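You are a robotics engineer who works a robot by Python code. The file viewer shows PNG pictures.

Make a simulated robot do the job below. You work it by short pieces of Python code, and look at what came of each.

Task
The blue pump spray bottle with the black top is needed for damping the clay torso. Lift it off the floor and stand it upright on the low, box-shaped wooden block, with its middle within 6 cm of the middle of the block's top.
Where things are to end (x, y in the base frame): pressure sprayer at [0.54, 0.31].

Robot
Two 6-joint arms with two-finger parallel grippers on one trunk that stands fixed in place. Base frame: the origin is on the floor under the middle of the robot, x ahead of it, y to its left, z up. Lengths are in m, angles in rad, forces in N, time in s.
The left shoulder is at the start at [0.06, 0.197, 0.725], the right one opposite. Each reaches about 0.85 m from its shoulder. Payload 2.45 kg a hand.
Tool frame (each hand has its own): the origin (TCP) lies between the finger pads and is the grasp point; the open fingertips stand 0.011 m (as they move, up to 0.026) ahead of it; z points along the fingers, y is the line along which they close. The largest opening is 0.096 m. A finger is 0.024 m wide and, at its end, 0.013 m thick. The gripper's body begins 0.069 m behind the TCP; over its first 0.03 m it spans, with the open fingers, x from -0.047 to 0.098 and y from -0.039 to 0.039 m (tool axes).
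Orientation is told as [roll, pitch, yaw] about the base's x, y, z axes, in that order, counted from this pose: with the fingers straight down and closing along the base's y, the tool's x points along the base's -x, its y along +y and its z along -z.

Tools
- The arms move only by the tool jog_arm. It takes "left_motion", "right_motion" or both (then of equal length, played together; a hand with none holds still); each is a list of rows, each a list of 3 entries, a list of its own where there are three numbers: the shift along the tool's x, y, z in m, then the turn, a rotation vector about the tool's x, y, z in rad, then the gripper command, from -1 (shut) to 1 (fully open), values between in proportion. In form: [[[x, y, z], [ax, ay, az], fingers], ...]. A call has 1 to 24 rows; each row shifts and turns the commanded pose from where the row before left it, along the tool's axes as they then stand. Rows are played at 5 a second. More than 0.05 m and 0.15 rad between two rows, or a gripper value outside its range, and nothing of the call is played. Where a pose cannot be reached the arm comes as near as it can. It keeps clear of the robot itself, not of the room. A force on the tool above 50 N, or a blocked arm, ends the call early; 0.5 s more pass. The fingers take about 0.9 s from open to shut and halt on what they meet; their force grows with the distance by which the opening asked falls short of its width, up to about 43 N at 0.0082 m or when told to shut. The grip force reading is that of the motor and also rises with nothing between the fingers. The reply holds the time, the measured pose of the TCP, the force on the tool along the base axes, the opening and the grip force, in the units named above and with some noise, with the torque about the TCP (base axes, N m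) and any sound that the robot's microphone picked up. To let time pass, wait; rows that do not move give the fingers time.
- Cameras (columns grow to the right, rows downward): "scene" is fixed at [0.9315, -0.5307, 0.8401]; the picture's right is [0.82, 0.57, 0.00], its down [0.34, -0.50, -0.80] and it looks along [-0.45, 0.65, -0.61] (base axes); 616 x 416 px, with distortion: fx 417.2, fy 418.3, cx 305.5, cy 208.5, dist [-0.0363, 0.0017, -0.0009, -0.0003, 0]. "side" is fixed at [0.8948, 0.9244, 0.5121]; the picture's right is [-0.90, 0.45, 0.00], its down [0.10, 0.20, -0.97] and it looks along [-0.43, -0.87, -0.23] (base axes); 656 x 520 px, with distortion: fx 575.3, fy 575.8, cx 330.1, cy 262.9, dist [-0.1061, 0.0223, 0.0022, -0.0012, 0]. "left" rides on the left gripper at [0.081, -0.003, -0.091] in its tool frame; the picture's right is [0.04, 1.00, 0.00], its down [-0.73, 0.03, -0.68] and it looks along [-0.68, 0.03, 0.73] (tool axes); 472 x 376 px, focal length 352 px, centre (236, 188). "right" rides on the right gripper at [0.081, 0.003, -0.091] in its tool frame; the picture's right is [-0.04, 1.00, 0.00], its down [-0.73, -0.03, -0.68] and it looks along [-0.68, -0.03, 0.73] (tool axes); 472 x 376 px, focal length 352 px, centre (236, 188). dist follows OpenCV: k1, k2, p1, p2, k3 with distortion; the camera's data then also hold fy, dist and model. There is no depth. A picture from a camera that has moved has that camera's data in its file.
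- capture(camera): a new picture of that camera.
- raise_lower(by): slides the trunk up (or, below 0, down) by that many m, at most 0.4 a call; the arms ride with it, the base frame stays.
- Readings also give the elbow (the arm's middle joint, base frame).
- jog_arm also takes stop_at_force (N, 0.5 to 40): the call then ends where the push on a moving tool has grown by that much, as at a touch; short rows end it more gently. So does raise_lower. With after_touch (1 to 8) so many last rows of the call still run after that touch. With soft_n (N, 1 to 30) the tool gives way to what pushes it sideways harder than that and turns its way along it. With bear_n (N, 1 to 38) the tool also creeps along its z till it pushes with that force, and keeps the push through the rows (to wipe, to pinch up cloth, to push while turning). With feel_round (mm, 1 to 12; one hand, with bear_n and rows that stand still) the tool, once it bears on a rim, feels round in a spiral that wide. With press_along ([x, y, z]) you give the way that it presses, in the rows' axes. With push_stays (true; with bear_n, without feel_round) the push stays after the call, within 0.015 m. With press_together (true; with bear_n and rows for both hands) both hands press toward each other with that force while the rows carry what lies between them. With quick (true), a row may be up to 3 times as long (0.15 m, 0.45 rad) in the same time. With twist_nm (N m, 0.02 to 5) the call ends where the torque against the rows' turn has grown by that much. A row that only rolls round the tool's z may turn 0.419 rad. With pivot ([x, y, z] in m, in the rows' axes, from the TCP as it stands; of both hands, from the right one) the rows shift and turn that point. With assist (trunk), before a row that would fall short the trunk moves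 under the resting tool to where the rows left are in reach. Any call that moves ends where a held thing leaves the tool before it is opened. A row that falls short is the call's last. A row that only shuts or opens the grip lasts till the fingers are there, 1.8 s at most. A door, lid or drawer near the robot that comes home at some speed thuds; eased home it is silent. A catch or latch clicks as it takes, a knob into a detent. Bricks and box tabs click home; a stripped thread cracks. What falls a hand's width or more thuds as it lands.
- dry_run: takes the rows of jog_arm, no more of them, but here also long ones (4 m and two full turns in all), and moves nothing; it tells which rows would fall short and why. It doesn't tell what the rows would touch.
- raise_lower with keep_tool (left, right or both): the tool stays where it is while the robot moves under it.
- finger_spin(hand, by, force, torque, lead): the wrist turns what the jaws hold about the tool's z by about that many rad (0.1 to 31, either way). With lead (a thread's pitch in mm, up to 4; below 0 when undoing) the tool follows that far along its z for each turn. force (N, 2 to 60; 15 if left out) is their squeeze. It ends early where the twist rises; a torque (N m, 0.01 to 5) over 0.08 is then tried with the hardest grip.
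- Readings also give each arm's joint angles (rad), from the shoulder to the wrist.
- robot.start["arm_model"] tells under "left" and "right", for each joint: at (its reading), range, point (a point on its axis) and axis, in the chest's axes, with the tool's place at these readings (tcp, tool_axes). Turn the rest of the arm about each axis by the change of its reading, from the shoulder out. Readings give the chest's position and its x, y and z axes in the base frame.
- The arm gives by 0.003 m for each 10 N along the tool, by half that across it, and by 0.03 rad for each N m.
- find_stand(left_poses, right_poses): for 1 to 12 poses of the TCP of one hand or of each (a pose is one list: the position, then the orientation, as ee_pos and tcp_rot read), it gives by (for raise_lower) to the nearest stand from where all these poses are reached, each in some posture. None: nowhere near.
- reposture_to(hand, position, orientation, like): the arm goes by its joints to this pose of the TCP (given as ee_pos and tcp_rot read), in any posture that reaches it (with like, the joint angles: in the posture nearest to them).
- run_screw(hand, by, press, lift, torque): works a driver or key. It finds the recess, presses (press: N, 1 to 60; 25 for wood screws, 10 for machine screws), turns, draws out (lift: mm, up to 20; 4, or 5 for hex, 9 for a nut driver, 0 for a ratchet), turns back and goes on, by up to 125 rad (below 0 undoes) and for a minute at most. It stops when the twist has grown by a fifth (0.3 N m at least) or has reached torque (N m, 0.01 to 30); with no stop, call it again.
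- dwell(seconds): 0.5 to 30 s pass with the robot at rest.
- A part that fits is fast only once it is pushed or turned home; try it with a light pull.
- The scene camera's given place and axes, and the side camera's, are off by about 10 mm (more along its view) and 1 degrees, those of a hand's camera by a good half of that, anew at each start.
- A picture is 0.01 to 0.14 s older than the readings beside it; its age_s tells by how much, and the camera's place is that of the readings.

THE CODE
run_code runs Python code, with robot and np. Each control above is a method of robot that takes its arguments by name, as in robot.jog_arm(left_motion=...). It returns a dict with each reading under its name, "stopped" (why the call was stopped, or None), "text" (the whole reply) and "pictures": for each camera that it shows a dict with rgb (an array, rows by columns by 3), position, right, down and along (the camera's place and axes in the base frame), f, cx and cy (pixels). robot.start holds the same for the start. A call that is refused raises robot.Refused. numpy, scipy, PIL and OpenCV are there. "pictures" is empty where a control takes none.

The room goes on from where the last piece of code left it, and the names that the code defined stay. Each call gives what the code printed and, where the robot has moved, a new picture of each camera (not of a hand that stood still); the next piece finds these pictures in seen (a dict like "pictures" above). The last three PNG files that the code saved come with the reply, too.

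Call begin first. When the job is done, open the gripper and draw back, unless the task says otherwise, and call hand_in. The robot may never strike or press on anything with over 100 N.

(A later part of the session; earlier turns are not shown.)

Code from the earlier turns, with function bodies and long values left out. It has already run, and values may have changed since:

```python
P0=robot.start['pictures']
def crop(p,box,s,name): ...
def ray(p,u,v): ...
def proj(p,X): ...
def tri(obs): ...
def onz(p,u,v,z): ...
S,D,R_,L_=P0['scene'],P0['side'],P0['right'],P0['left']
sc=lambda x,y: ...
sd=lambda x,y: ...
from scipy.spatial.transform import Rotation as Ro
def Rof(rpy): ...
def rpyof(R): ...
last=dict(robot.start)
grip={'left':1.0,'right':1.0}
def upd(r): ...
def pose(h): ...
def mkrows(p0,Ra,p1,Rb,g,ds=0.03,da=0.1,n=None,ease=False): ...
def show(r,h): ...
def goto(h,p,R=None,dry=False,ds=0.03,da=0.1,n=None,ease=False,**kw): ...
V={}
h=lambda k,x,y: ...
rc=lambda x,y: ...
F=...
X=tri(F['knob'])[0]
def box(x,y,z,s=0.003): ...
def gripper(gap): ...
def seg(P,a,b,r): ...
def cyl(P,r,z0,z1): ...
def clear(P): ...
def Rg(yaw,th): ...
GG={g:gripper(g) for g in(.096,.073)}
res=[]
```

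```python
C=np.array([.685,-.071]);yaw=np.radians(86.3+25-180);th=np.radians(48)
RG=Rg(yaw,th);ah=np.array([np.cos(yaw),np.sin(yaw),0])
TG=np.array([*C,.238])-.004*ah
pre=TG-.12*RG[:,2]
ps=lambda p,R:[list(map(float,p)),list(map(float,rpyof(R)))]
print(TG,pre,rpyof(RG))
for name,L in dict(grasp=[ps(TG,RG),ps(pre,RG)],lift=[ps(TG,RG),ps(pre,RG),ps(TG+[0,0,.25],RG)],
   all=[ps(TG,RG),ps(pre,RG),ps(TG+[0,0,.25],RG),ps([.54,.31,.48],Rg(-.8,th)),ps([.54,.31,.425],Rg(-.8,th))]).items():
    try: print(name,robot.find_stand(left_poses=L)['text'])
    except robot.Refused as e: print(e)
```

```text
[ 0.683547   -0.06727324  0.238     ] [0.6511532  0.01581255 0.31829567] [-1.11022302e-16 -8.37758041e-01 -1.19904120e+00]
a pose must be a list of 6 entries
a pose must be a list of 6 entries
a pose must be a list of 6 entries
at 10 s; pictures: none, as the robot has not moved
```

```python
ps=lambda p,R:list(map(float,p))+list(map(float,rpyof(R)))
for name,L in dict(grasp=[ps(TG,RG),ps(pre,RG)],lift=[ps(TG,RG),ps(pre,RG),ps(TG+[0,0,.25],RG)],
   all=[ps(TG,RG),ps(pre,RG),ps(TG+[0,0,.25],RG),ps([.54,.31,.48],Rg(-.8,th)),ps([.54,.31,.425],Rg(-.8,th))]).items():
    try: print(name,robot.find_stand(left_poses=L)['text'])
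    except robot.Refused as e: print(e)
AM=robot.start['arm_model']
def fk(h,q):
    m=AM[h];T=np.eye(4);pts=[]
    for i in range(7):
        pts.append((T@np.r_[m['point'][i],1])[:3])
        a=np.array(m['axis'][i])
        if np.linalg.norm(a)<.5:continue
        R=Ro.from_rotvec(a/np.linalg.norm(a)*(q[i]-m['at'][i])).as_matrix();p=np.array(m['point'][i])
        A=np.eye(4);A[:3,:3]=R;A[:3,3]=p-R@p;T=T@A
    return (T@np.r_[m['tcp'],1])[:3],T[:3,:3]@np.array(m['tool_axes']).T,pts
from scipy.optimize import least_squares
def ik(h,p,R,cz,q0):
    def f(q):
        a,B,_=fk(h,q);return np.r_[a+[0,0,cz]-p,.3*Ro.from_matrix(B.T@R).as_rotvec(),q[2]]
    s=least_squares(f,q0);return s.x.round(2),round(float(np.linalg.norm(s.fun)),4)
for cz in(.60,.56,.53):
    q=np.array(last['left_joint angles']);print(cz)
    for n,p,R in(('hi',pre+[0,0,.1],RG),('pre',pre,RG),('g',TG,RG),('lift',TG+[0,0,.25],RG),('mid',[.62,.12,.488],Rg(-1,th)),('over',[.54,.31,.488],Rg(-.8,th)),('put',[.54,.31,.428],Rg(-.8,th)),('back',np.array([.54,.31,.428])-.1*Rg(-.8,th)[:,2],Rg(-.8,th))):
        q,e=ik('left',np.array(p),R,cz,q);print('  ',n,q,e)
```

```text
grasp by: -0.2
lift by: -0.2
all by: -0.2
0.6
   hi [-0.03  1.05 -0.    1.32  0.8   0.62 -1.85] 0.0
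   pre [ 0.04  1.26 -0.    1.22  0.92  0.57 -2.06] 0.0
   g [-0.05  1.7  -0.    0.59  0.73  0.66 -1.74] 0.0
   lift [-0.2   1.11 -0.    1.02  0.58  0.71 -1.44] 0.0
   mid [ 0.1   0.72  0.    1.64  0.86  0.55 -1.87] 0.0
   over [ 0.51  0.48 -0.    1.84  0.92  0.67 -2.11] 0.0
   put [ 0.55  0.61  0.    1.84  1.06  0.62 -2.33] 0.0
   back [ 0.68  0.4  -0.    1.88  0.85  0.79 -2.18] 0.0
0.56
   hi [-0.05  0.97 -0.    1.33  0.73  0.65 -1.75] 0.0
   pre [ 0.01  1.17 -0.    1.28  0.88  0.58 -1.99] 0.0
   g [-0.08  1.56 -0.    0.78  0.76  0.62 -1.77] 0.0
   lift [-0.23  1.06 -0.    0.99  0.53  0.77 -1.35] 0.0
   mid [ 0.07  0.65  0.    1.61  0.75  0.6  -1.72] 0.0
   over [ 0.48  0.4   0.    1.82  0.82  0.71 -1.97] 0.0
   put [ 0.53  0.52  0.    1.84  0.96  0.65 -2.18] 0.0
   back [ 0.65  0.32  0.    1.85  0.79  0.85 -2.06] 0.0
0.53
   hi [-0.07  0.92 -0.    1.32  0.69  0.68 -1.68] 0.0
   pre [-0.01  1.11  0.    1.31  0.84  0.6  -1.93] 0.0
   g [-0.1   1.47  0.    0.86  0.76  0.6  -1.75] 0.0
   lift [-0.24  1.03 -0.    0.95  0.49  0.83 -1.28] 0.0
   mid [ 0.05  0.6   0.    1.59  0.68  0.64 -1.62] 0.0
   over [ 0.46  0.35  0.    1.79  0.76  0.76 -1.87] 0.0
   put [ 0.5   0.46  0.    1.84  0.89  0.68 -2.08] 0.0
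   back [ 0.63  0.27  0.    1.82  0.74  0.89 -1.96] 0.0
at 10 s; pictures: scene, side
```

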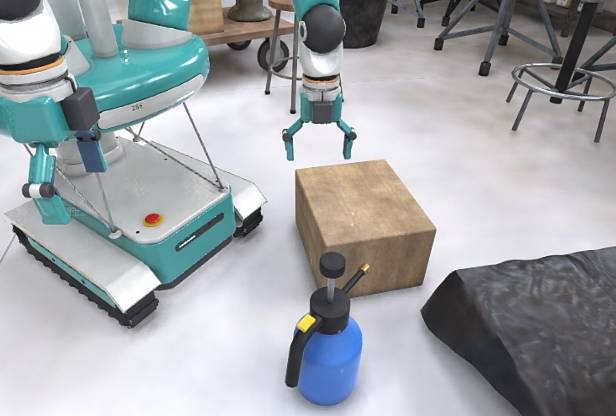

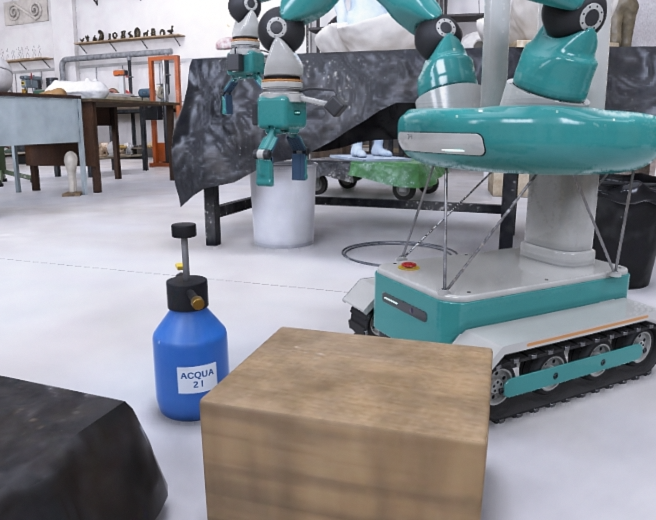

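```python
d=goto('left',[0.61,0.09,0.62],RG,dry=True)
if 'every row' in d['text']:
    goto('left',[0.61,0.09,0.62],RG)
    r=upd(robot.raise_lower(by=-0.19));print(r['text'])
    V['l2']=robot.capture(camera='left')['pictures']['left']
    V['r3']=robot.capture(camera='right')['pictures']['right']
```

```text
9 every row is in reach
left stopped None ee_pos=[0.6094, 0.0885, 0.6199] tcp_rot=[-0.003, -0.833, -1.196] wrist_force=[0.3, -0.2, 0.1] ft_torque=[-0.02, -0.02, -0.02] finger_gap=0.0961 grip_force=0.1 joint angles=[0.054, 0.747, 0.0, 1.553, 0.726, 0.705, -1.838] elbow=[0.3159, 0.2845, 0.9293] chest [0.0006, 0.0, 0.7234]
time_s: 15.9
left_ee_pos: [0.6093, 0.0902, 0.4306]
left_tcp_rot: [-0.001, -0.832, -1.199]
left_wrist_force: [0.3, 0.2, 0.3]
left_ft_torque: [0.0, 0.03, 0.0]
left_finger_gap: 0.0961
left_grip_force: 0.1
left_joint angles: [0.054, 0.747, 0.0, 1.552, 0.726, 0.705, -1.838]
left_elbow: [0.3162, 0.2855, 0.7378]
right_ee_pos: [0.4826, -0.3301, 0.3706]
right_tcp_rot: [0.002, -0.006, 0.601]
right_wrist_force: [-0.8, -0.5, 0.5]
right_ft_torque: [-0.04, -0.02, 0.01]
right_finger_gap: 0.0962
right_grip_force: 0.1
right_joint angles: [0.246, 0.538, 0.0, 1.791, -0.485, 0.782, -0.506]
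right_elbow: [0.2586, -0.3356, 0.7743]
trunk travel left (down, up): [-0.01, 0.58]
chest position: [-0.0001, 0.0003, 0.5351]
chest axes: [[1.0, 0.0, -0.0008], [0.0, 1.0, 0.0], [0.0008, 0.0, 1.0]]
at 16 s; pictures: scene, right, left, side
```

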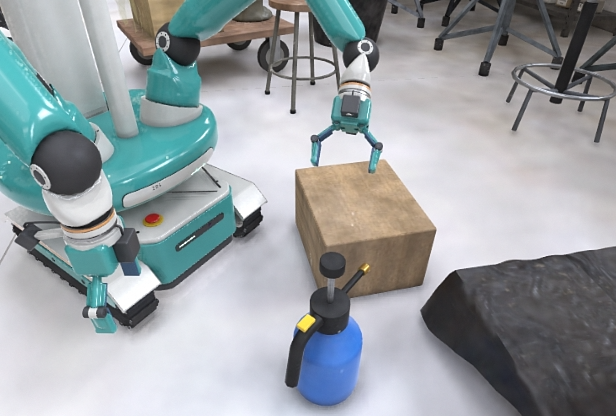

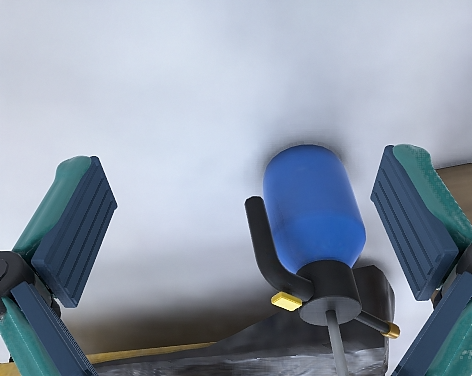

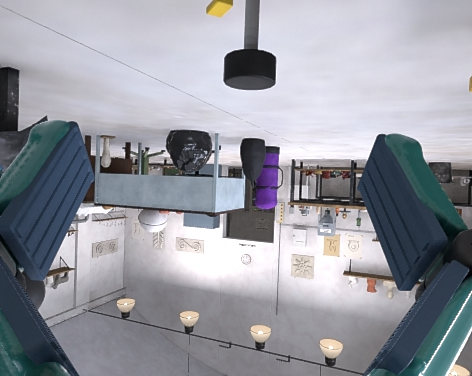

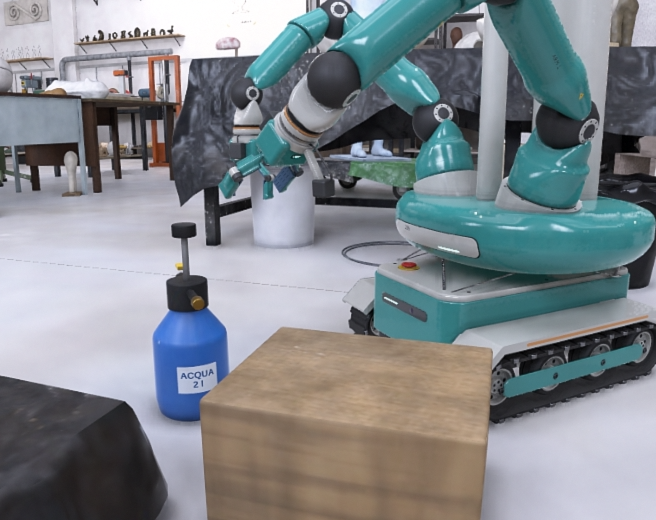

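```python
RO=Rof([0,-0.6,0.37])
d=goto('right',[0.50,-0.15,0.32],RO,dry=True)
d2=goto('left',pre,RG,dry=True)
if 'every row' in d['text']: goto('right',[0.50,-0.15,0.32],RO)
if 'every row' in d2['text']: goto('left',pre,RG,ds=0.02)
upd(robot.dwell(seconds=0.5))
V['l3']=robot.capture(camera='left')['pictures']['left']
V['r4']=robot.capture(camera='right')['pictures']['right']
crop(V['l3'],(0,0,472,376),2,'a.png');crop(V['r4'],(0,0,472,376),2,'b.png')
```

```text
7 every row is in reach
5 every row is in reach
right stopped None ee_pos=[0.4997, -0.1483, 0.3193] tcp_rot=[-0.005, -0.585, 0.369] wrist_force=[0.7, 0.6, 0.7] ft_torque=[-0.02, 0.04, -0.01] finger_gap=0.0962 grip_force=0.0 joint angles=[0.014, 0.665, 0.0, 2.283, -2.869, 0.37, 2.382] elbow=[0.2934, -0.2822, 0.7641] chest [-0.0001, 0.0003, 0.5351]
left stopped None ee_pos=[0.6516, 0.0147, 0.3197] tcp_rot=[-0.002, -0.839, -1.192] wrist_force=[0.4, -0.9, -0.1] ft_torque=[0.01, 0.01, -0.02] finger_gap=0.0961 grip_force=0.2 joint angles=[-0.009, 1.108, 0.0, 1.307, 0.852, 0.59, -1.929] elbow=[0.3793, 0.2371, 0.6476] chest [-0.0001, 0.0003, 0.5351]
at 22 s; pictures: scene, right, left, side, a.png, b.png
```

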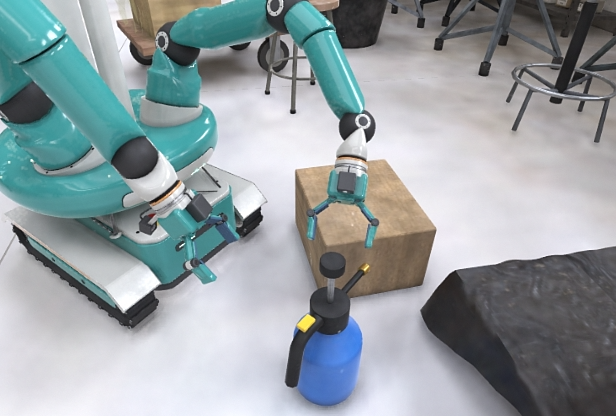

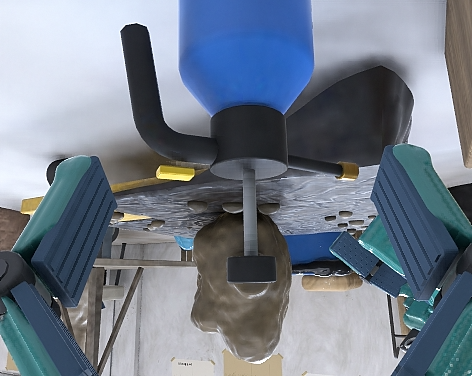

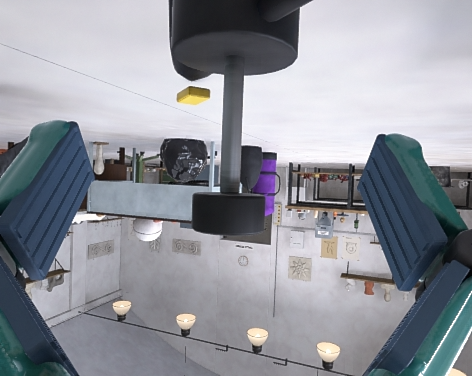

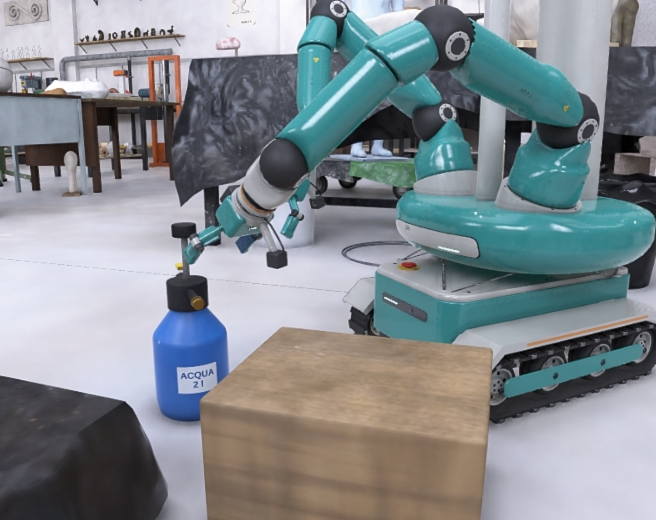

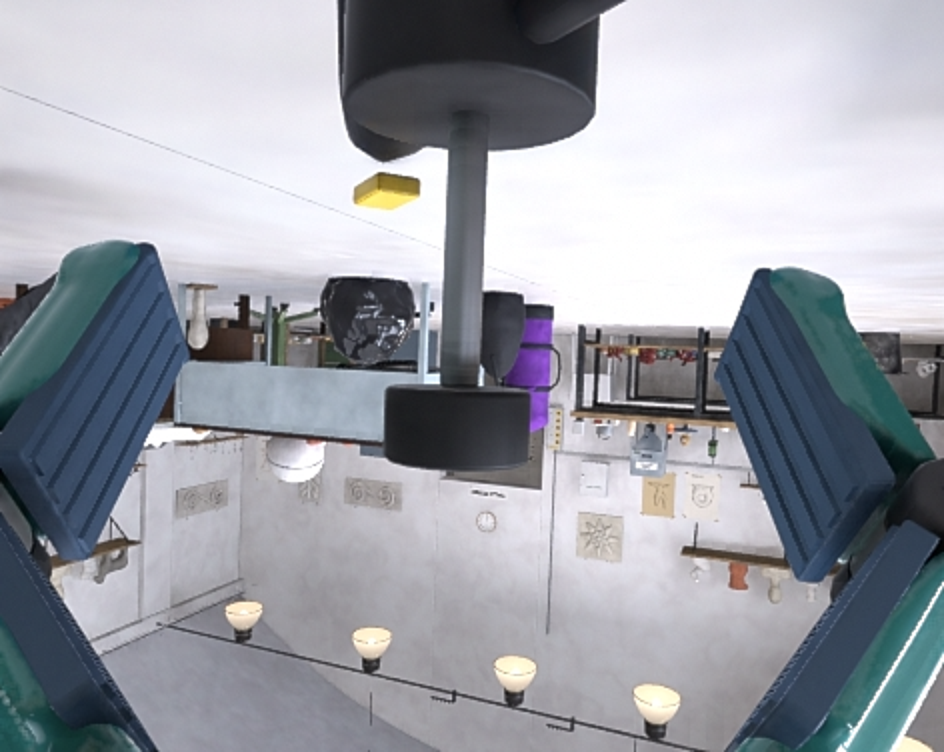

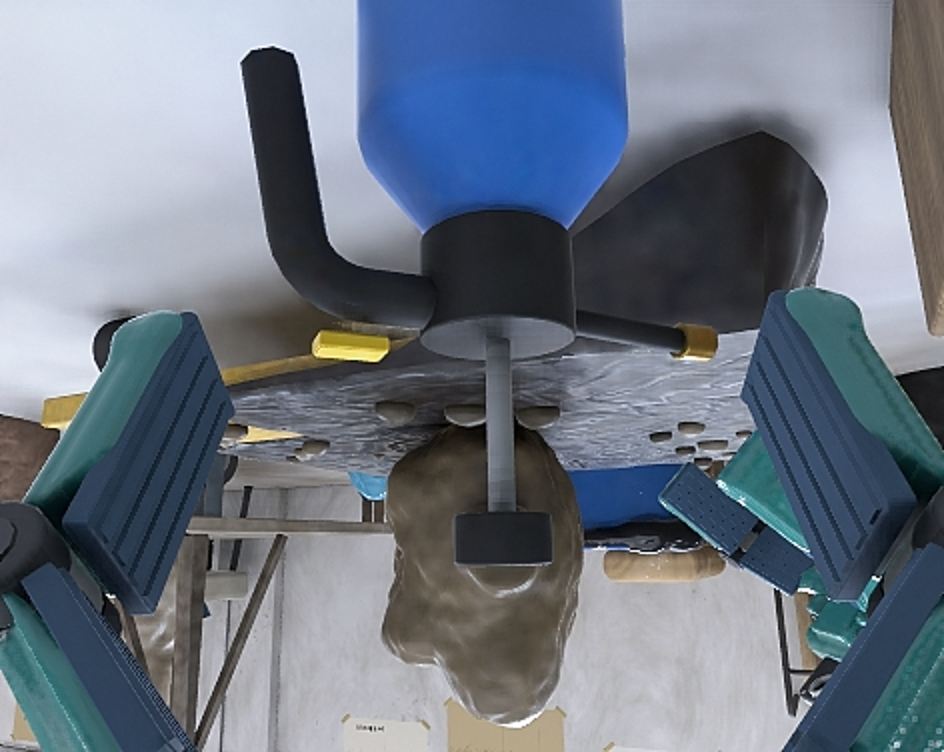

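```python
V['r0']=R_
o2=lambda k,x,y:(k,x/2-.5,y/2-.5)
o4=lambda x,y:('r0',160+x/4-.5,y/4-.5)
OB=dict(knob=[o4(451,770),o2('r1',518,566),o2('r2',514,593),o2('l1',464,545),o2('r4',504,563),o2('l3',456,461),('l2',249.5,80)],
 cap=[o4(428,533),o2('r1',509,349),o2('r2',507,432),o2('l1',467,386),o2('r4',498,338),o2('l3',469,110),('r3',330.5,310.5)],
 brass=[o4(803,531),o2('r1',736,347),o2('r2',606,520),o2('l1',633,257),o2('r4',696,342),('r3',391.5,330.5)],
 btn=[o4(194,553),o2('r1',362,363),o2('r2',429,375),o2('l1',384,458),o2('r4',351,346),o2('l3',386,191),('r3',286,301)])
FC={'l':[((.012,-.048,.011),(152,244)),((-.012,-.048,.011),(188,355)),((.012,.048,.011),(765,268)),((-.012,.048,.011),(716,375))],
    'r':[((.012,-.048,.011),(192,312)),((-.012,-.048,.011),(234,411)),((.012,.048,.011),(775,292)),((-.012,.048,.011),(742,395))]}
def corr(p,e):
    M=np.stack([p['right'],p['down'],p['along']],1);q=dict(p)
    q['position']=p['position']+M@e[:3];M=M@Ro.from_rotvec(e[3:]).as_matrix()
    q['right'],q['down'],q['along']=M.T;return q
def toolcam(hh):
    p=P0[hh];T=np.array(robot.start[hh+'_ee_pos']);R=Rof(robot.start[hh+'_tcp_rot']);q=dict(p)
    q['position']=np.array([.081,-.003 if hh=='left' else .003,-.091])
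    for k in('right','down','along'):q[k]=R.T@p[k]
    return q
TC={'l':toolcam('left'),'r':toolcam('right')}
names=list(OB)
def resid(x):
    E={'l':x[:6],'r':x[6:12]};out=[x[:12]/np.tile([.005]*3+[.01]*3,2)]
    X=x[15:].reshape(-1,3)
    for n,Xi in zip(names,X):
        for k,u,v in OB[n]: out.append((proj(corr(V[k],E[k[0]]),Xi)-[u,v])/1.5)
    for c in 'lr':
        for P,uv in FC[c]:
            P=np.array(P)+[0,np.sign(P[1])*x[12],x[13]];P[0]+=np.sign(P[0])*x[14]
            out.append((proj(corr(TC[c],E[c]),P)-(np.array(uv)/2-.5))/2)
    out.append(x[12:15]/.002);out.append((X[0,:2]-X[1,:2])/.0005)
    return np.concatenate(out)
x0=np.r_[np.zeros(15),np.concatenate([tri(F[n])[0] for n in names])]
s=least_squares(resid,x0,x_scale=.01);print(s.x[:15].round(4),np.sqrt((s.fun**2).mean()))
print(dict(zip(names,s.x[15:].reshape(-1,3).round(4).tolist())));print(s.fun.round(1))
E={'l':s.x[:6],'r':s.x[6:12]}
```

```text
[ 0.0026 -0.0003  0.0075 -0.0199 -0.0022 -0.0084  0.0004 -0.0049  0.0024
 -0.0059 -0.0131 -0.0015  0.0006 -0.0023  0.    ] 0.6644968662911197
{'knob': [0.6879, -0.0744, 0.3513], 'cap': [0.6879, -0.0746, 0.249], 'brass': [0.6952, 0.0404, 0.2412], 'btn': [0.6831, -0.1446, 0.2599]}
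[ 0.5 -0.1  1.5 -2.  -0.2 -0.8  0.1 -1.   0.5 -0.6 -1.3 -0.1 -0.  -0.4
 -0.1  0.2 -0.4  1.7  0.3  0.6  0.2 -0.4 -0.3 -1.8 -1.3  1.1  0.1  0.1
  0.3  0.8 -0.   1.6  0.3  0.6  0.4 -0.3 -0.2 -0.6 -0.1 -1.1  0.  -0.7
 -0.2  0.8  0.2  0.4  0.3  0.   0.2  0.5 -0.5 -1.4 -0.1 -0.6 -0.2  0.4
 -0.3  1.1  0.4  0.5 -0.1 -0.  -0.2 -0.1  0.3 -1.1  0.3 -0.2  0.2  0.2
 -0.6  0.3  0.9  0.4  0.3 -0.6 -0.3 -0.6 -0.1 -0.1  0.3  0.2  0.3 -1.1
  0.   0.1  0.4]
at 22 s; pictures: none, as the robot has not moved
```

```python
C=np.array([.688,-.0745]);TG=np.array([*C,.237])-.004*ah
goto('left',TG-.10*RG[:,2],RG,ds=0.01)
goto('left',TG-.04*RG[:,2],RG,ds=0.01,stop_at_force=4)
def look(tag):
    V['l'+tag]=robot.capture(camera='left')['pictures']['left']
    V['r'+tag]=robot.capture(camera='right')['pictures']['right']
    crop(V['l'+tag],(0,0,472,376),2,'a.png');crop(V['r'+tag],(130,60,472,340),3,'b.png')
look('5')
print(TG-.04*RG[:,2], proj(corr(V['l5'],E['l']),[*C,.249])*2, proj(corr(V['l5'],E['l']),[.6952,.0404,.2412])*2)
```

```text
left stopped None ee_pos=[0.6591, -0.002, 0.3034] tcp_rot=[0.007, -0.836, -1.208] wrist_force=[0.4, -0.9, 0.6] ft_torque=[0.03, -0.02, 0.04] finger_gap=0.0961 grip_force=0.0 joint angles=[-0.028, 1.178, 0.0, 1.23, 0.84, 0.588, -1.911] elbow=[0.3832, 0.2213, 0.6294] chest [-0.0001, 0.0003, 0.5351]
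left stopped None ee_pos=[0.6763, -0.0426, 0.2625] tcp_rot=[-0.004, -0.84, -1.196] wrist_force=[-0.4, 0.5, -0.2] ft_torque=[0.02, 0.0, -0.03] finger_gap=0.0961 grip_force=0.1 joint angles=[-0.07, 1.356, 0.0, 1.023, 0.819, 0.588, -1.836] elbow=[0.3942, 0.1878, 0.5772] chest [-0.0001, 0.0002, 0.5351]
[ 0.67574906 -0.04307797  0.26376522] [454.71586205 277.05038737] [1237.1334658    14.65390783]
at 26 s; pictures: scene, left, side, a.png, b.png
```

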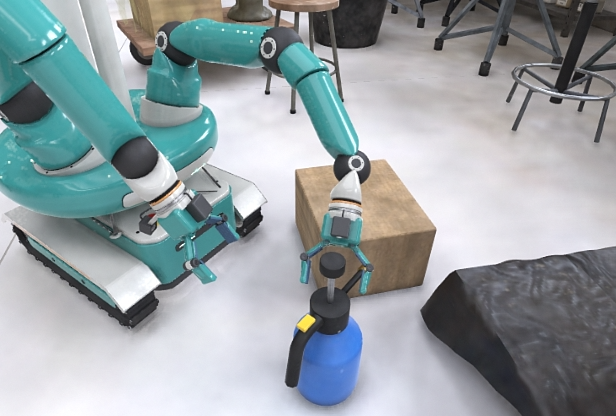

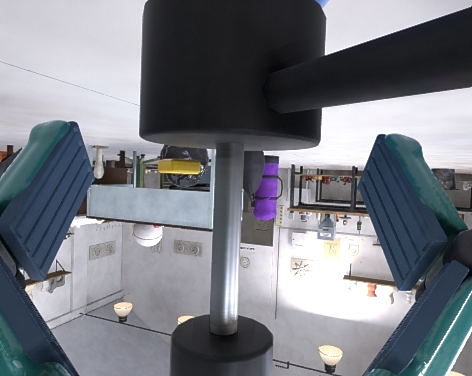

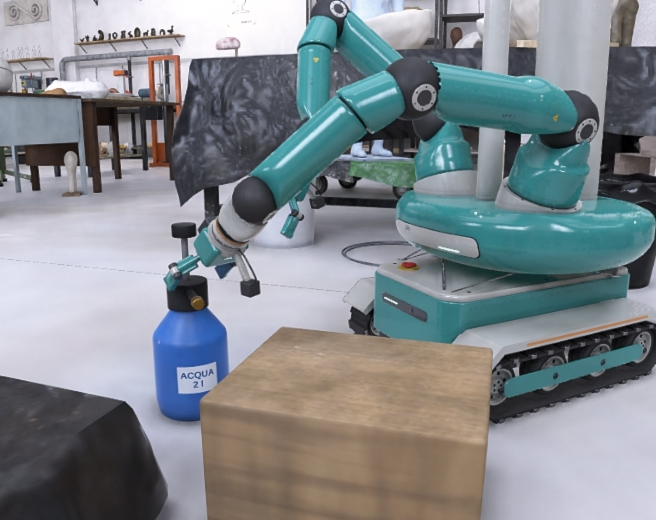

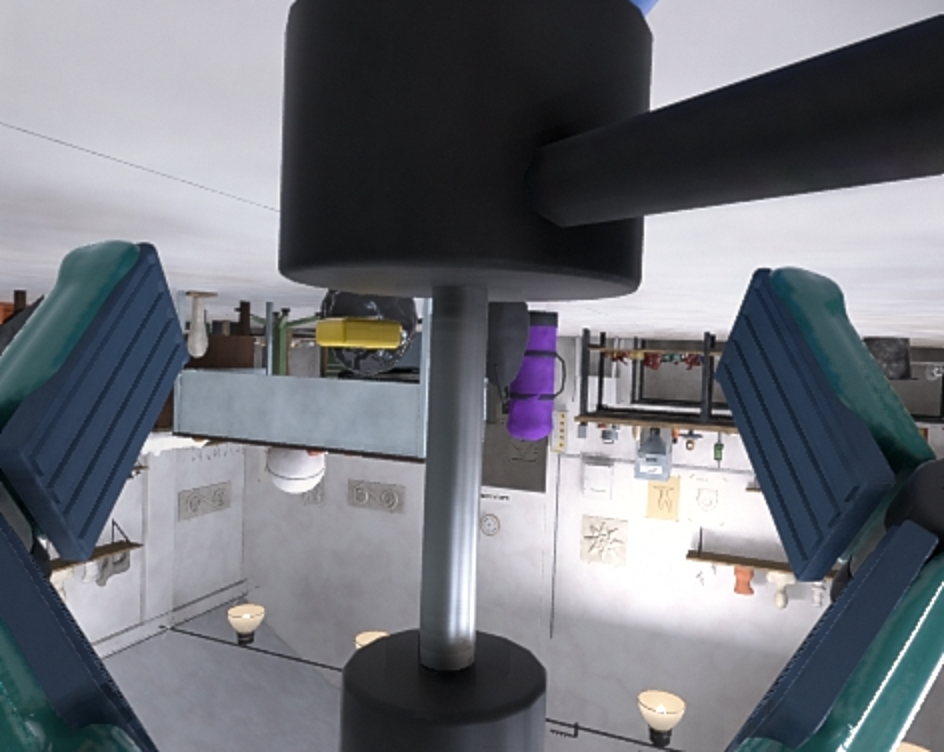

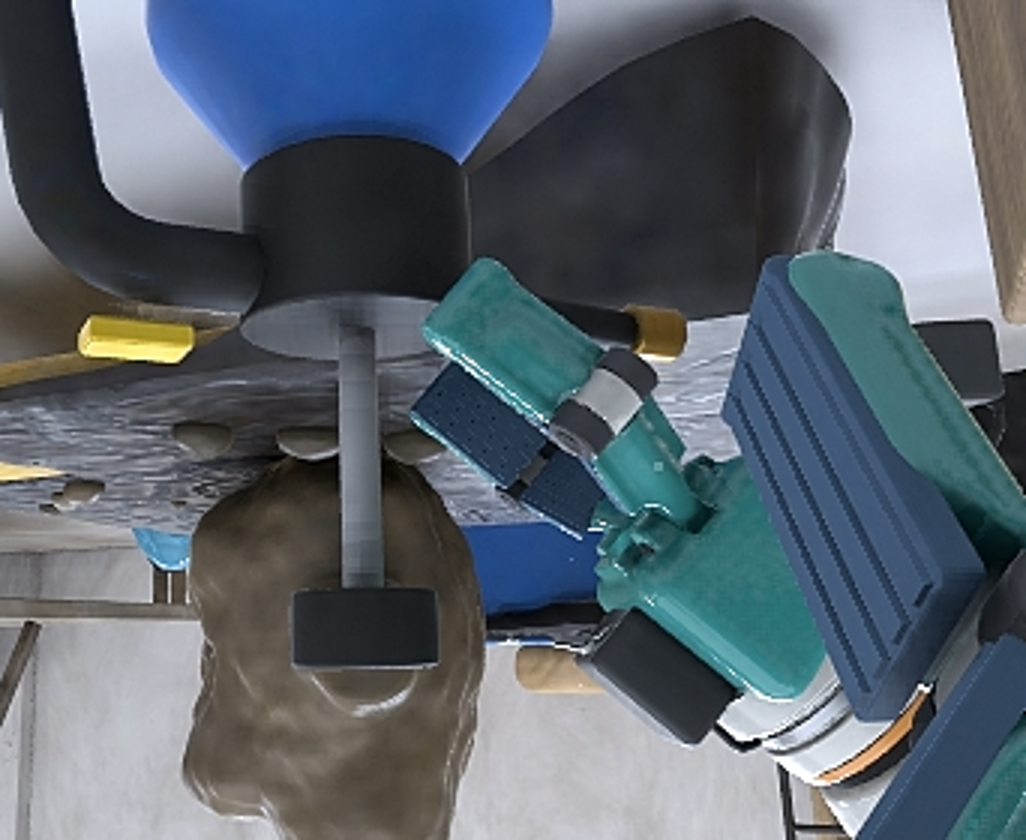

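```python
TG=TG+0.0008*RG[:,1]
goto('left',TG,RG,ds=0.005,stop_at_force=3)
upd(robot.dwell(seconds=0.6));show(last,'left')
look('6');print(TG)
```

```text
left stopped None ee_pos=[0.6878, -0.0711, 0.2377] tcp_rot=[-0.004, -0.84, -1.196] wrist_force=[0.0, -0.4, 0.3] ft_torque=[0.04, 0.02, 0.0] finger_gap=0.0961 grip_force=0.1 joint angles=[-0.099, 1.499, 0.0, 0.817, 0.752, 0.618, -1.731] elbow=[0.3971, 0.1604, 0.539] chest [-0.0001, 0.0002, 0.5351]
left stopped None ee_pos=[0.6878, -0.0708, 0.2378] tcp_rot=[-0.002, -0.842, -1.196] wrist_force=[0.2, 0.3, 0.5] ft_torque=[-0.02, -0.01, -0.01] finger_gap=0.0961 grip_force=0.1 joint angles=[-0.098, 1.497, 0.0, 0.82, 0.754, 0.618, -1.733] elbow=[0.3971, 0.1604, 0.539] chest [-0.0001, 0.0003, 0.5351]
[ 0.68729235 -0.07048263  0.237     ]
at 29 s; pictures: scene, left, side, a.png, b.png
```

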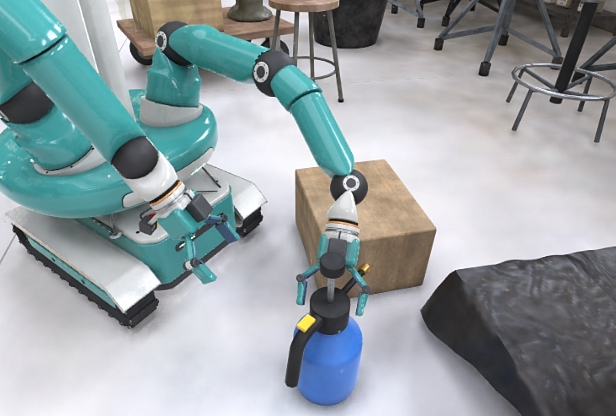

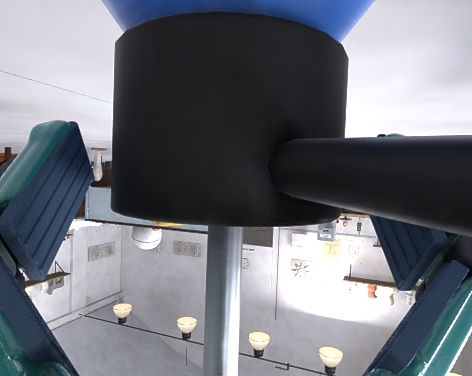

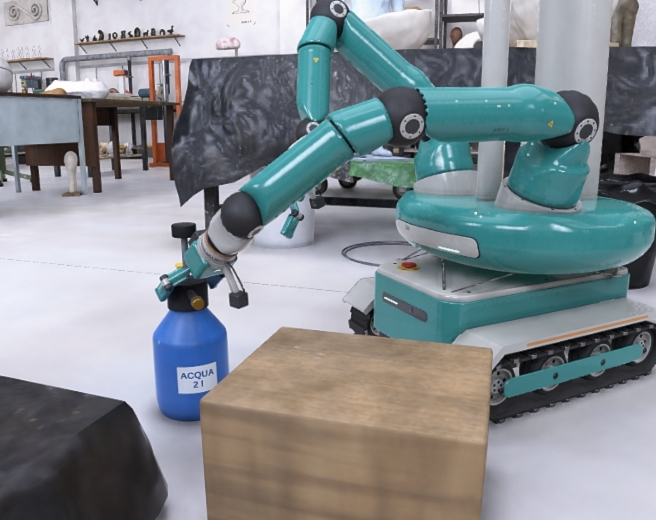

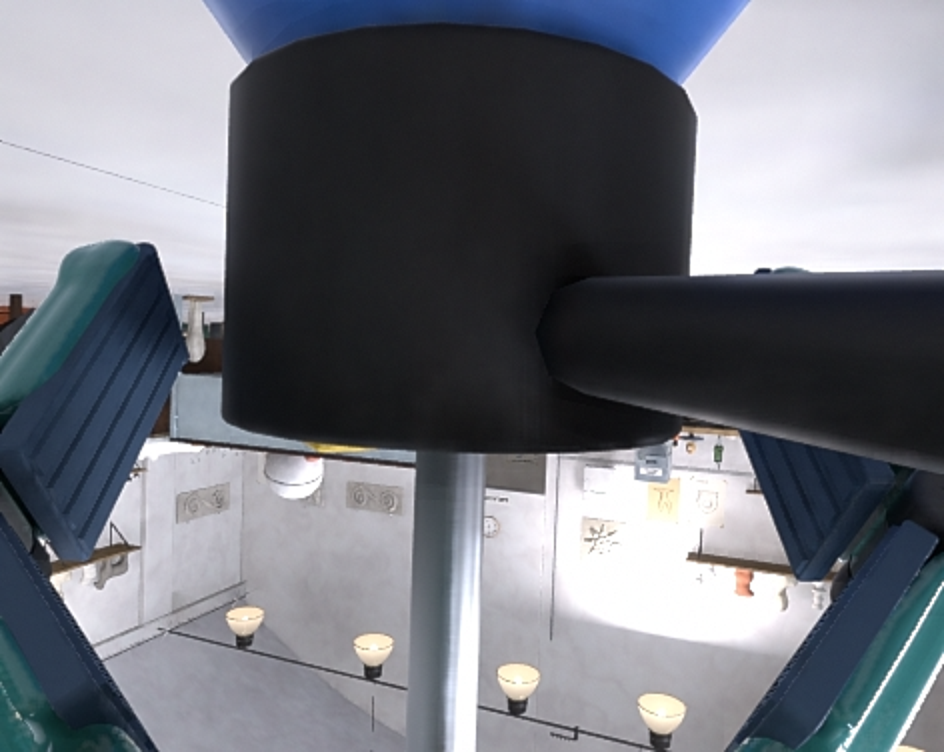

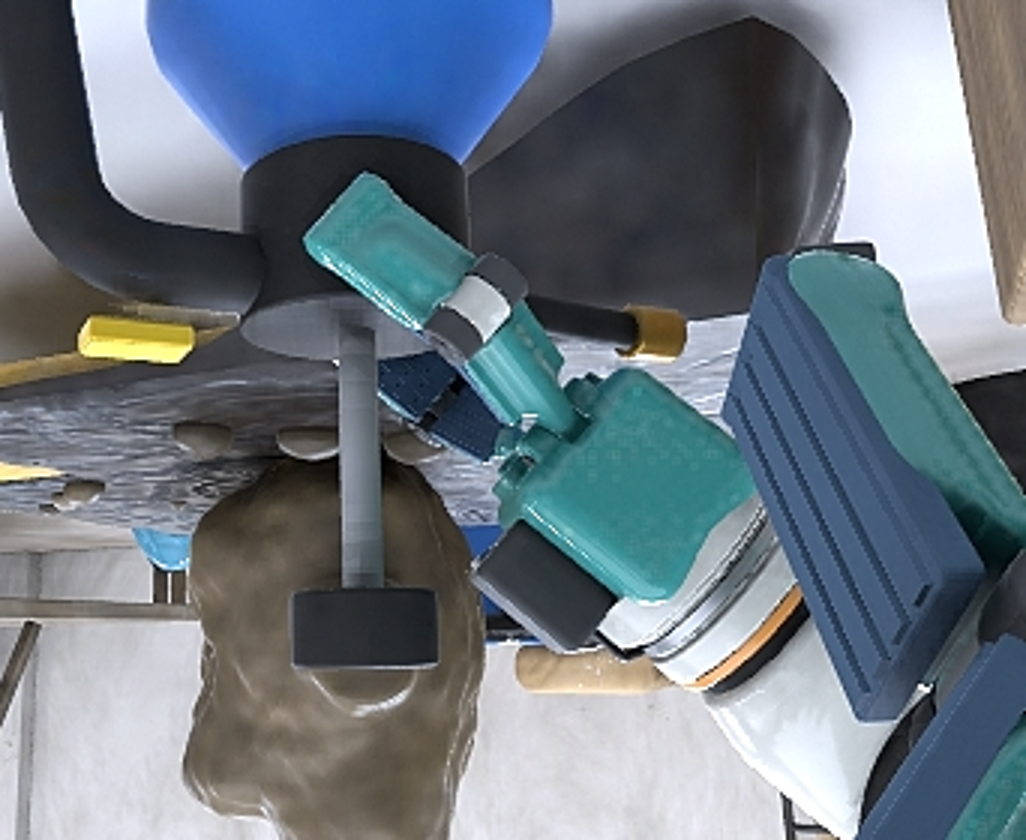

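```python
Z=[0,0,0]
r=upd(robot.jog_arm(left_motion=[[Z,Z,g] for g in(.85,.72,.62,.55,.48,.4,.3,.1,-.3,-1,-1,-1)]))
grip['left']=-1;print(r['text'])
look('7')
```

```text
time_s: 32.9
left_ee_pos: [0.6876, -0.0699, 0.238]
left_tcp_rot: [0.003, -0.839, -1.203]
left_wrist_force: [0.2, 0.1, -0.3]
left_mean force: [-1.02, 0.22, 0.42]
left_ft_torque: [-0.06, -0.11, -0.06]
left_finger_gap: 0.0737
left_grip_force: 42.6
left_joint angles: [-0.099, 1.494, 0.0, 0.824, 0.749, 0.614, -1.735]
left_elbow: [0.3977, 0.1644, 0.5401]
right_ee_pos: [0.5002, -0.1479, 0.3183]
right_tcp_rot: [-0.005, -0.587, 0.368]
right_wrist_force: [-0.3, 0.1, -0.8]
right_mean force: [-0.06, -0.03, 0.1]
right_ft_torque: [0.02, -0.02, -0.03]
right_finger_gap: 0.0962
right_grip_force: 0.0
right_joint angles: [0.016, 0.667, 0.0, 2.281, -2.871, 0.37, 2.382]
right_elbow: [0.2949, -0.2826, 0.7618]
left joints allow a turn about the tool's z of: [1.222, -4.712]
trunk travel left (down, up): [-0.01, 0.58]
chest position: [-0.0001, 0.0003, 0.5351]
chest axes: [[1.0, 0.0, -0.0008], [0.0, 1.0, 0.0], [0.0008, 0.0, 1.0]]
at 33 s; pictures: scene, left, side, a.png, b.png
```

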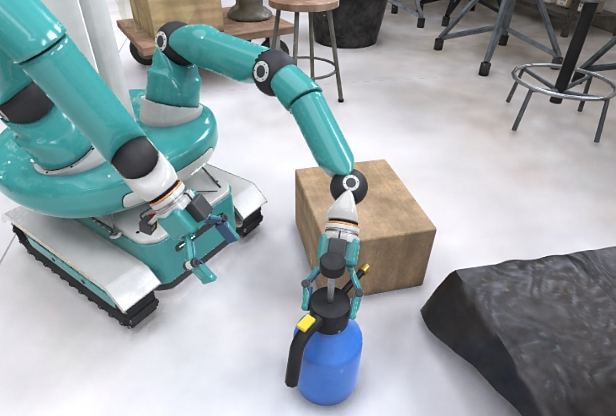

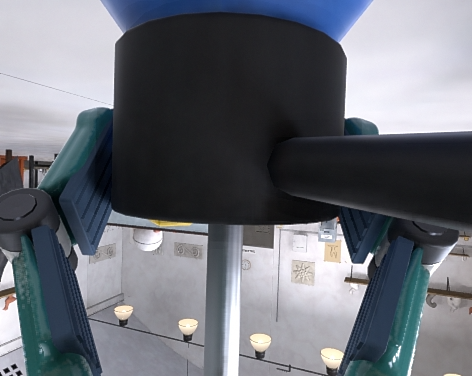

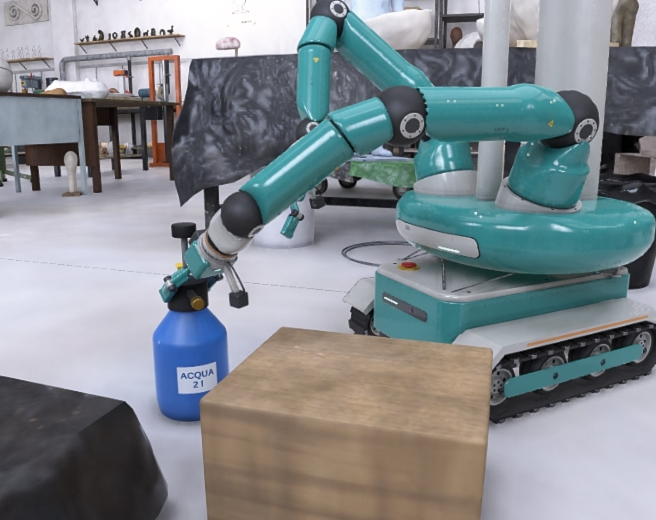

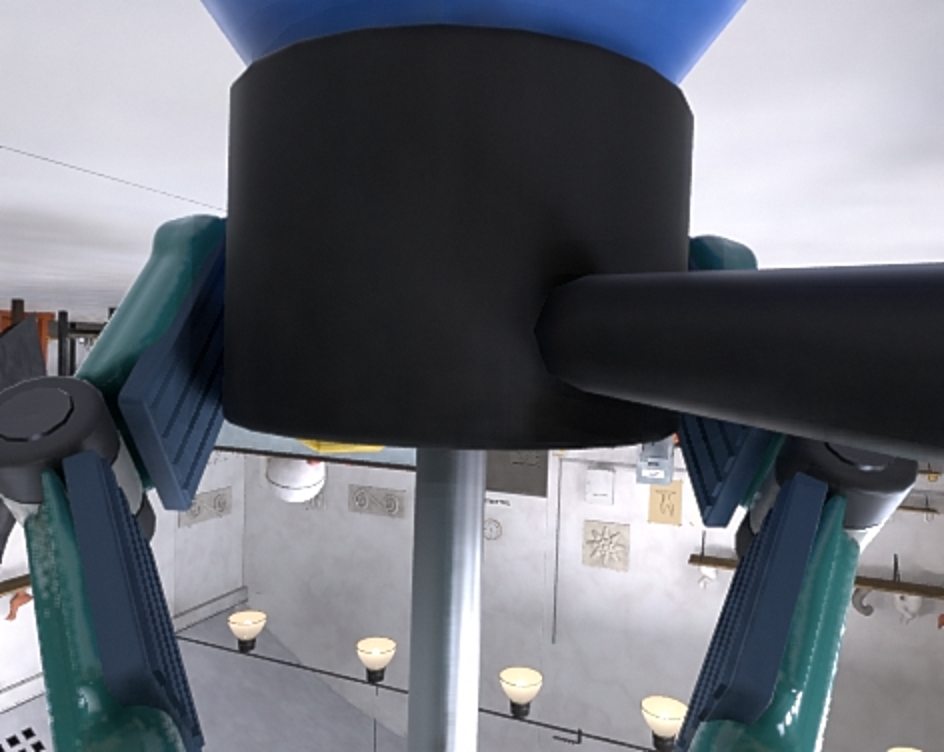

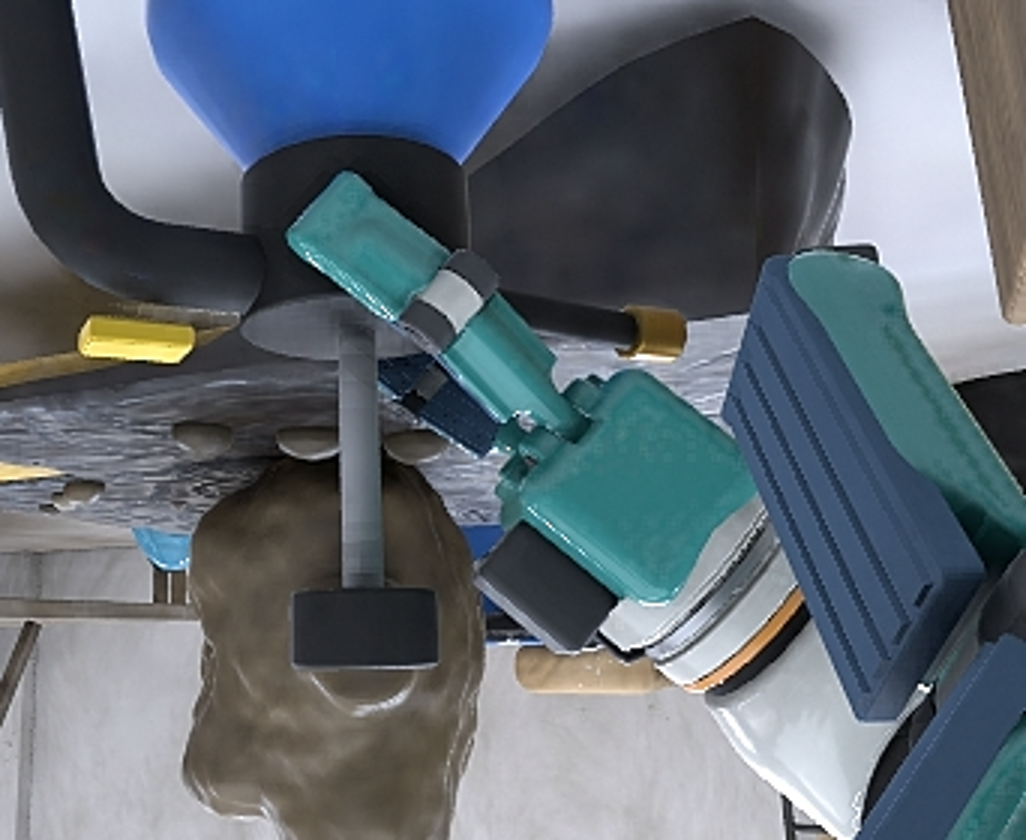

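```python
p,R=pose('left');Tgr=p.copy()
goto('left',p+[0,0,.025],R,n=10)
r=upd(robot.dwell(seconds=1.5));show(r,'left');print(r.get('left_mean force'))
look('8')
```

```text
left stopped None ee_pos=[0.6874, -0.0701, 0.2629] tcp_rot=[0.003, -0.838, -1.202] wrist_force=[0.0, 0.5, -17.5] ft_torque=[0.09, 0.02, 0.0] finger_gap=0.0737 grip_force=42.4 joint angles=[-0.115, 1.428, 0.0, 0.883, 0.742, 0.613, -1.71] elbow=[0.3891, 0.1645, 0.5614] chest [0.0015, 0.0005, 0.5352]
left stopped None ee_pos=[0.6877, -0.0699, 0.2643] tcp_rot=[0.001, -0.838, -1.2] wrist_force=[0.4, 0.4, -16.6] ft_torque=[0.12, 0.0, -0.01] finger_gap=0.0737 grip_force=41.9 joint angles=[-0.113, 1.426, 0.0, 0.89, 0.744, 0.609, -1.714] elbow=[0.3957, 0.166, 0.5635] chest [0.0015, 0.0005, 0.5352]
[-0.2, -0.01, -17.23]
at 37 s; pictures: scene, left, side, a.png, b.png
```

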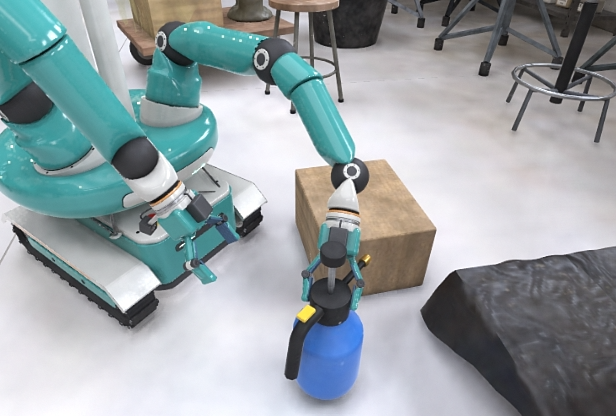

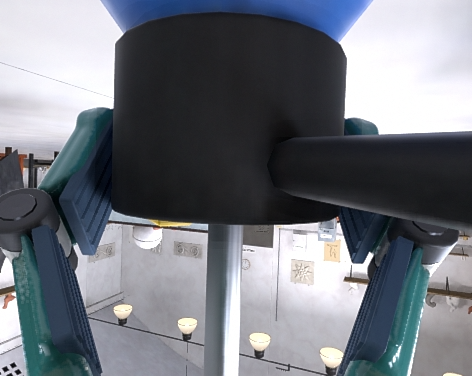

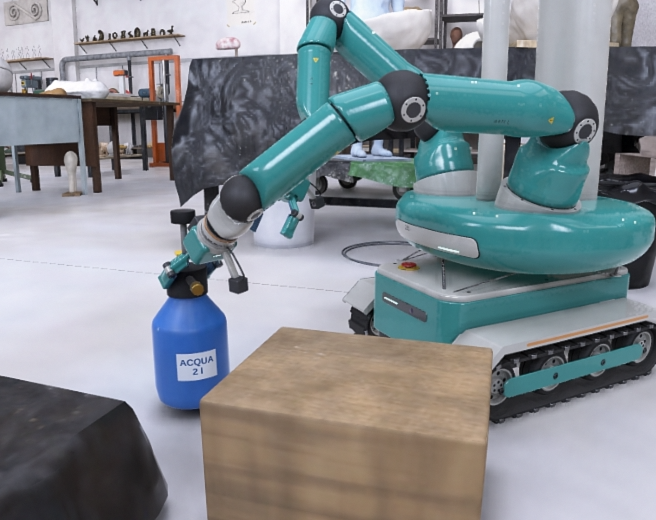

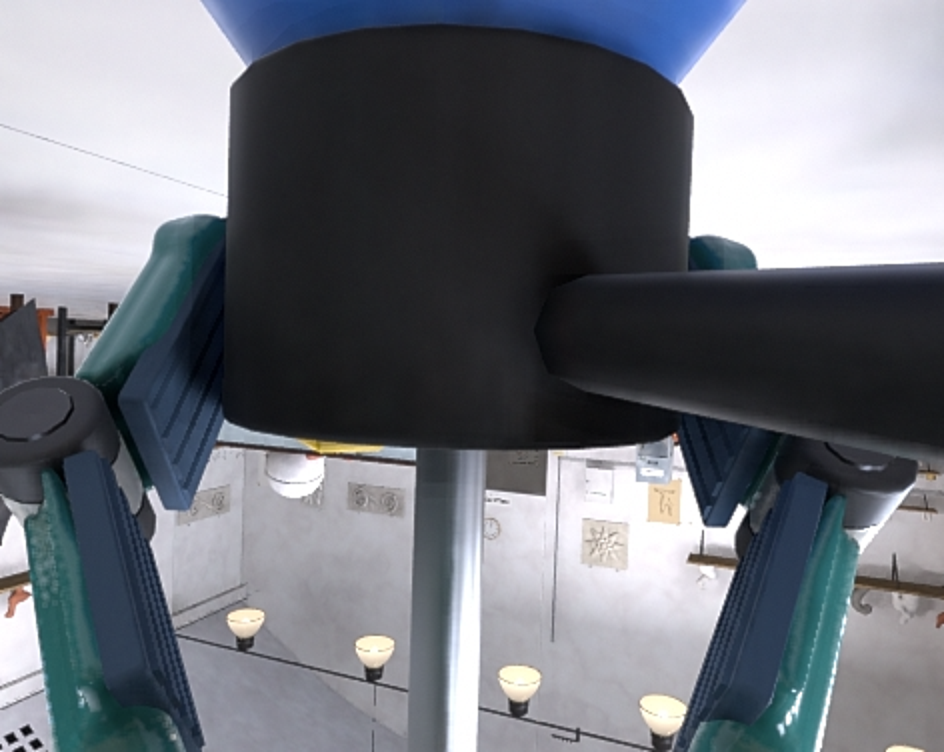

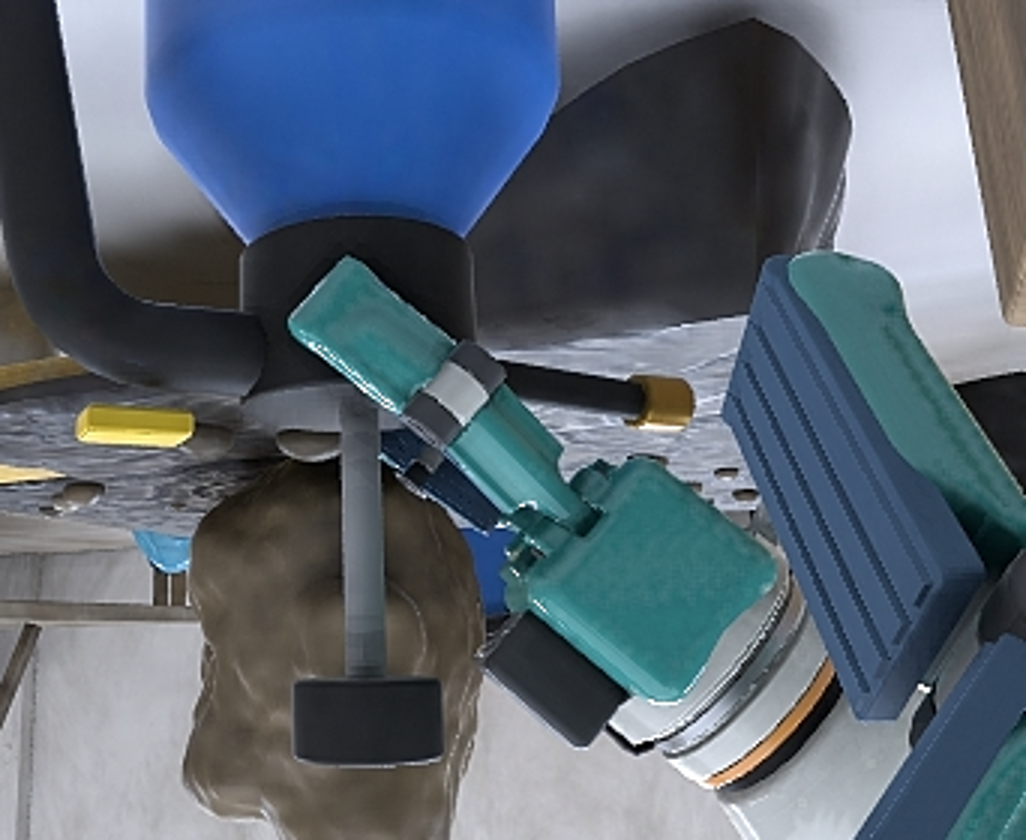

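```python
RO=Rof([0,-0.35,1.1])
d=goto('right',[0.47,-0.25,0.38],RO,dry=True)
if 'every row' in d['text']: goto('right',[0.47,-0.25,0.38],RO)
p,R=pose('left')
d=goto('left',[.68,-.07,.49],RG,dry=True,n=22,ease=True)
if 'every row' in d['text']: goto('left',[.68,-.07,.49],RG,n=22,ease=True)
```

```text
8 right hand would fall short: row 1, 6, 8 (row 1: joint 4 at its end (1 is at the shoulder); short by 0.009 m and 0.052 rad; another posture of the arm reaches the last pose; with assist the robot looks for a place from which the rows are in reach)
22 every row is in reach
left stopped None ee_pos=[0.6789, -0.0714, 0.4904] tcp_rot=[-0.001, -0.838, -1.198] wrist_force=[-0.4, 0.6, -17.5] ft_torque=[0.09, 0.02, 0.0] finger_gap=0.0737 grip_force=42.5 joint angles=[-0.251, 1.012, 0.0, 0.997, 0.497, 0.796, -1.293] elbow=[0.3534, 0.1779, 0.6975] chest [0.0014, 0.0005, 0.5352]
at 42 s; pictures: scene, left, side
```

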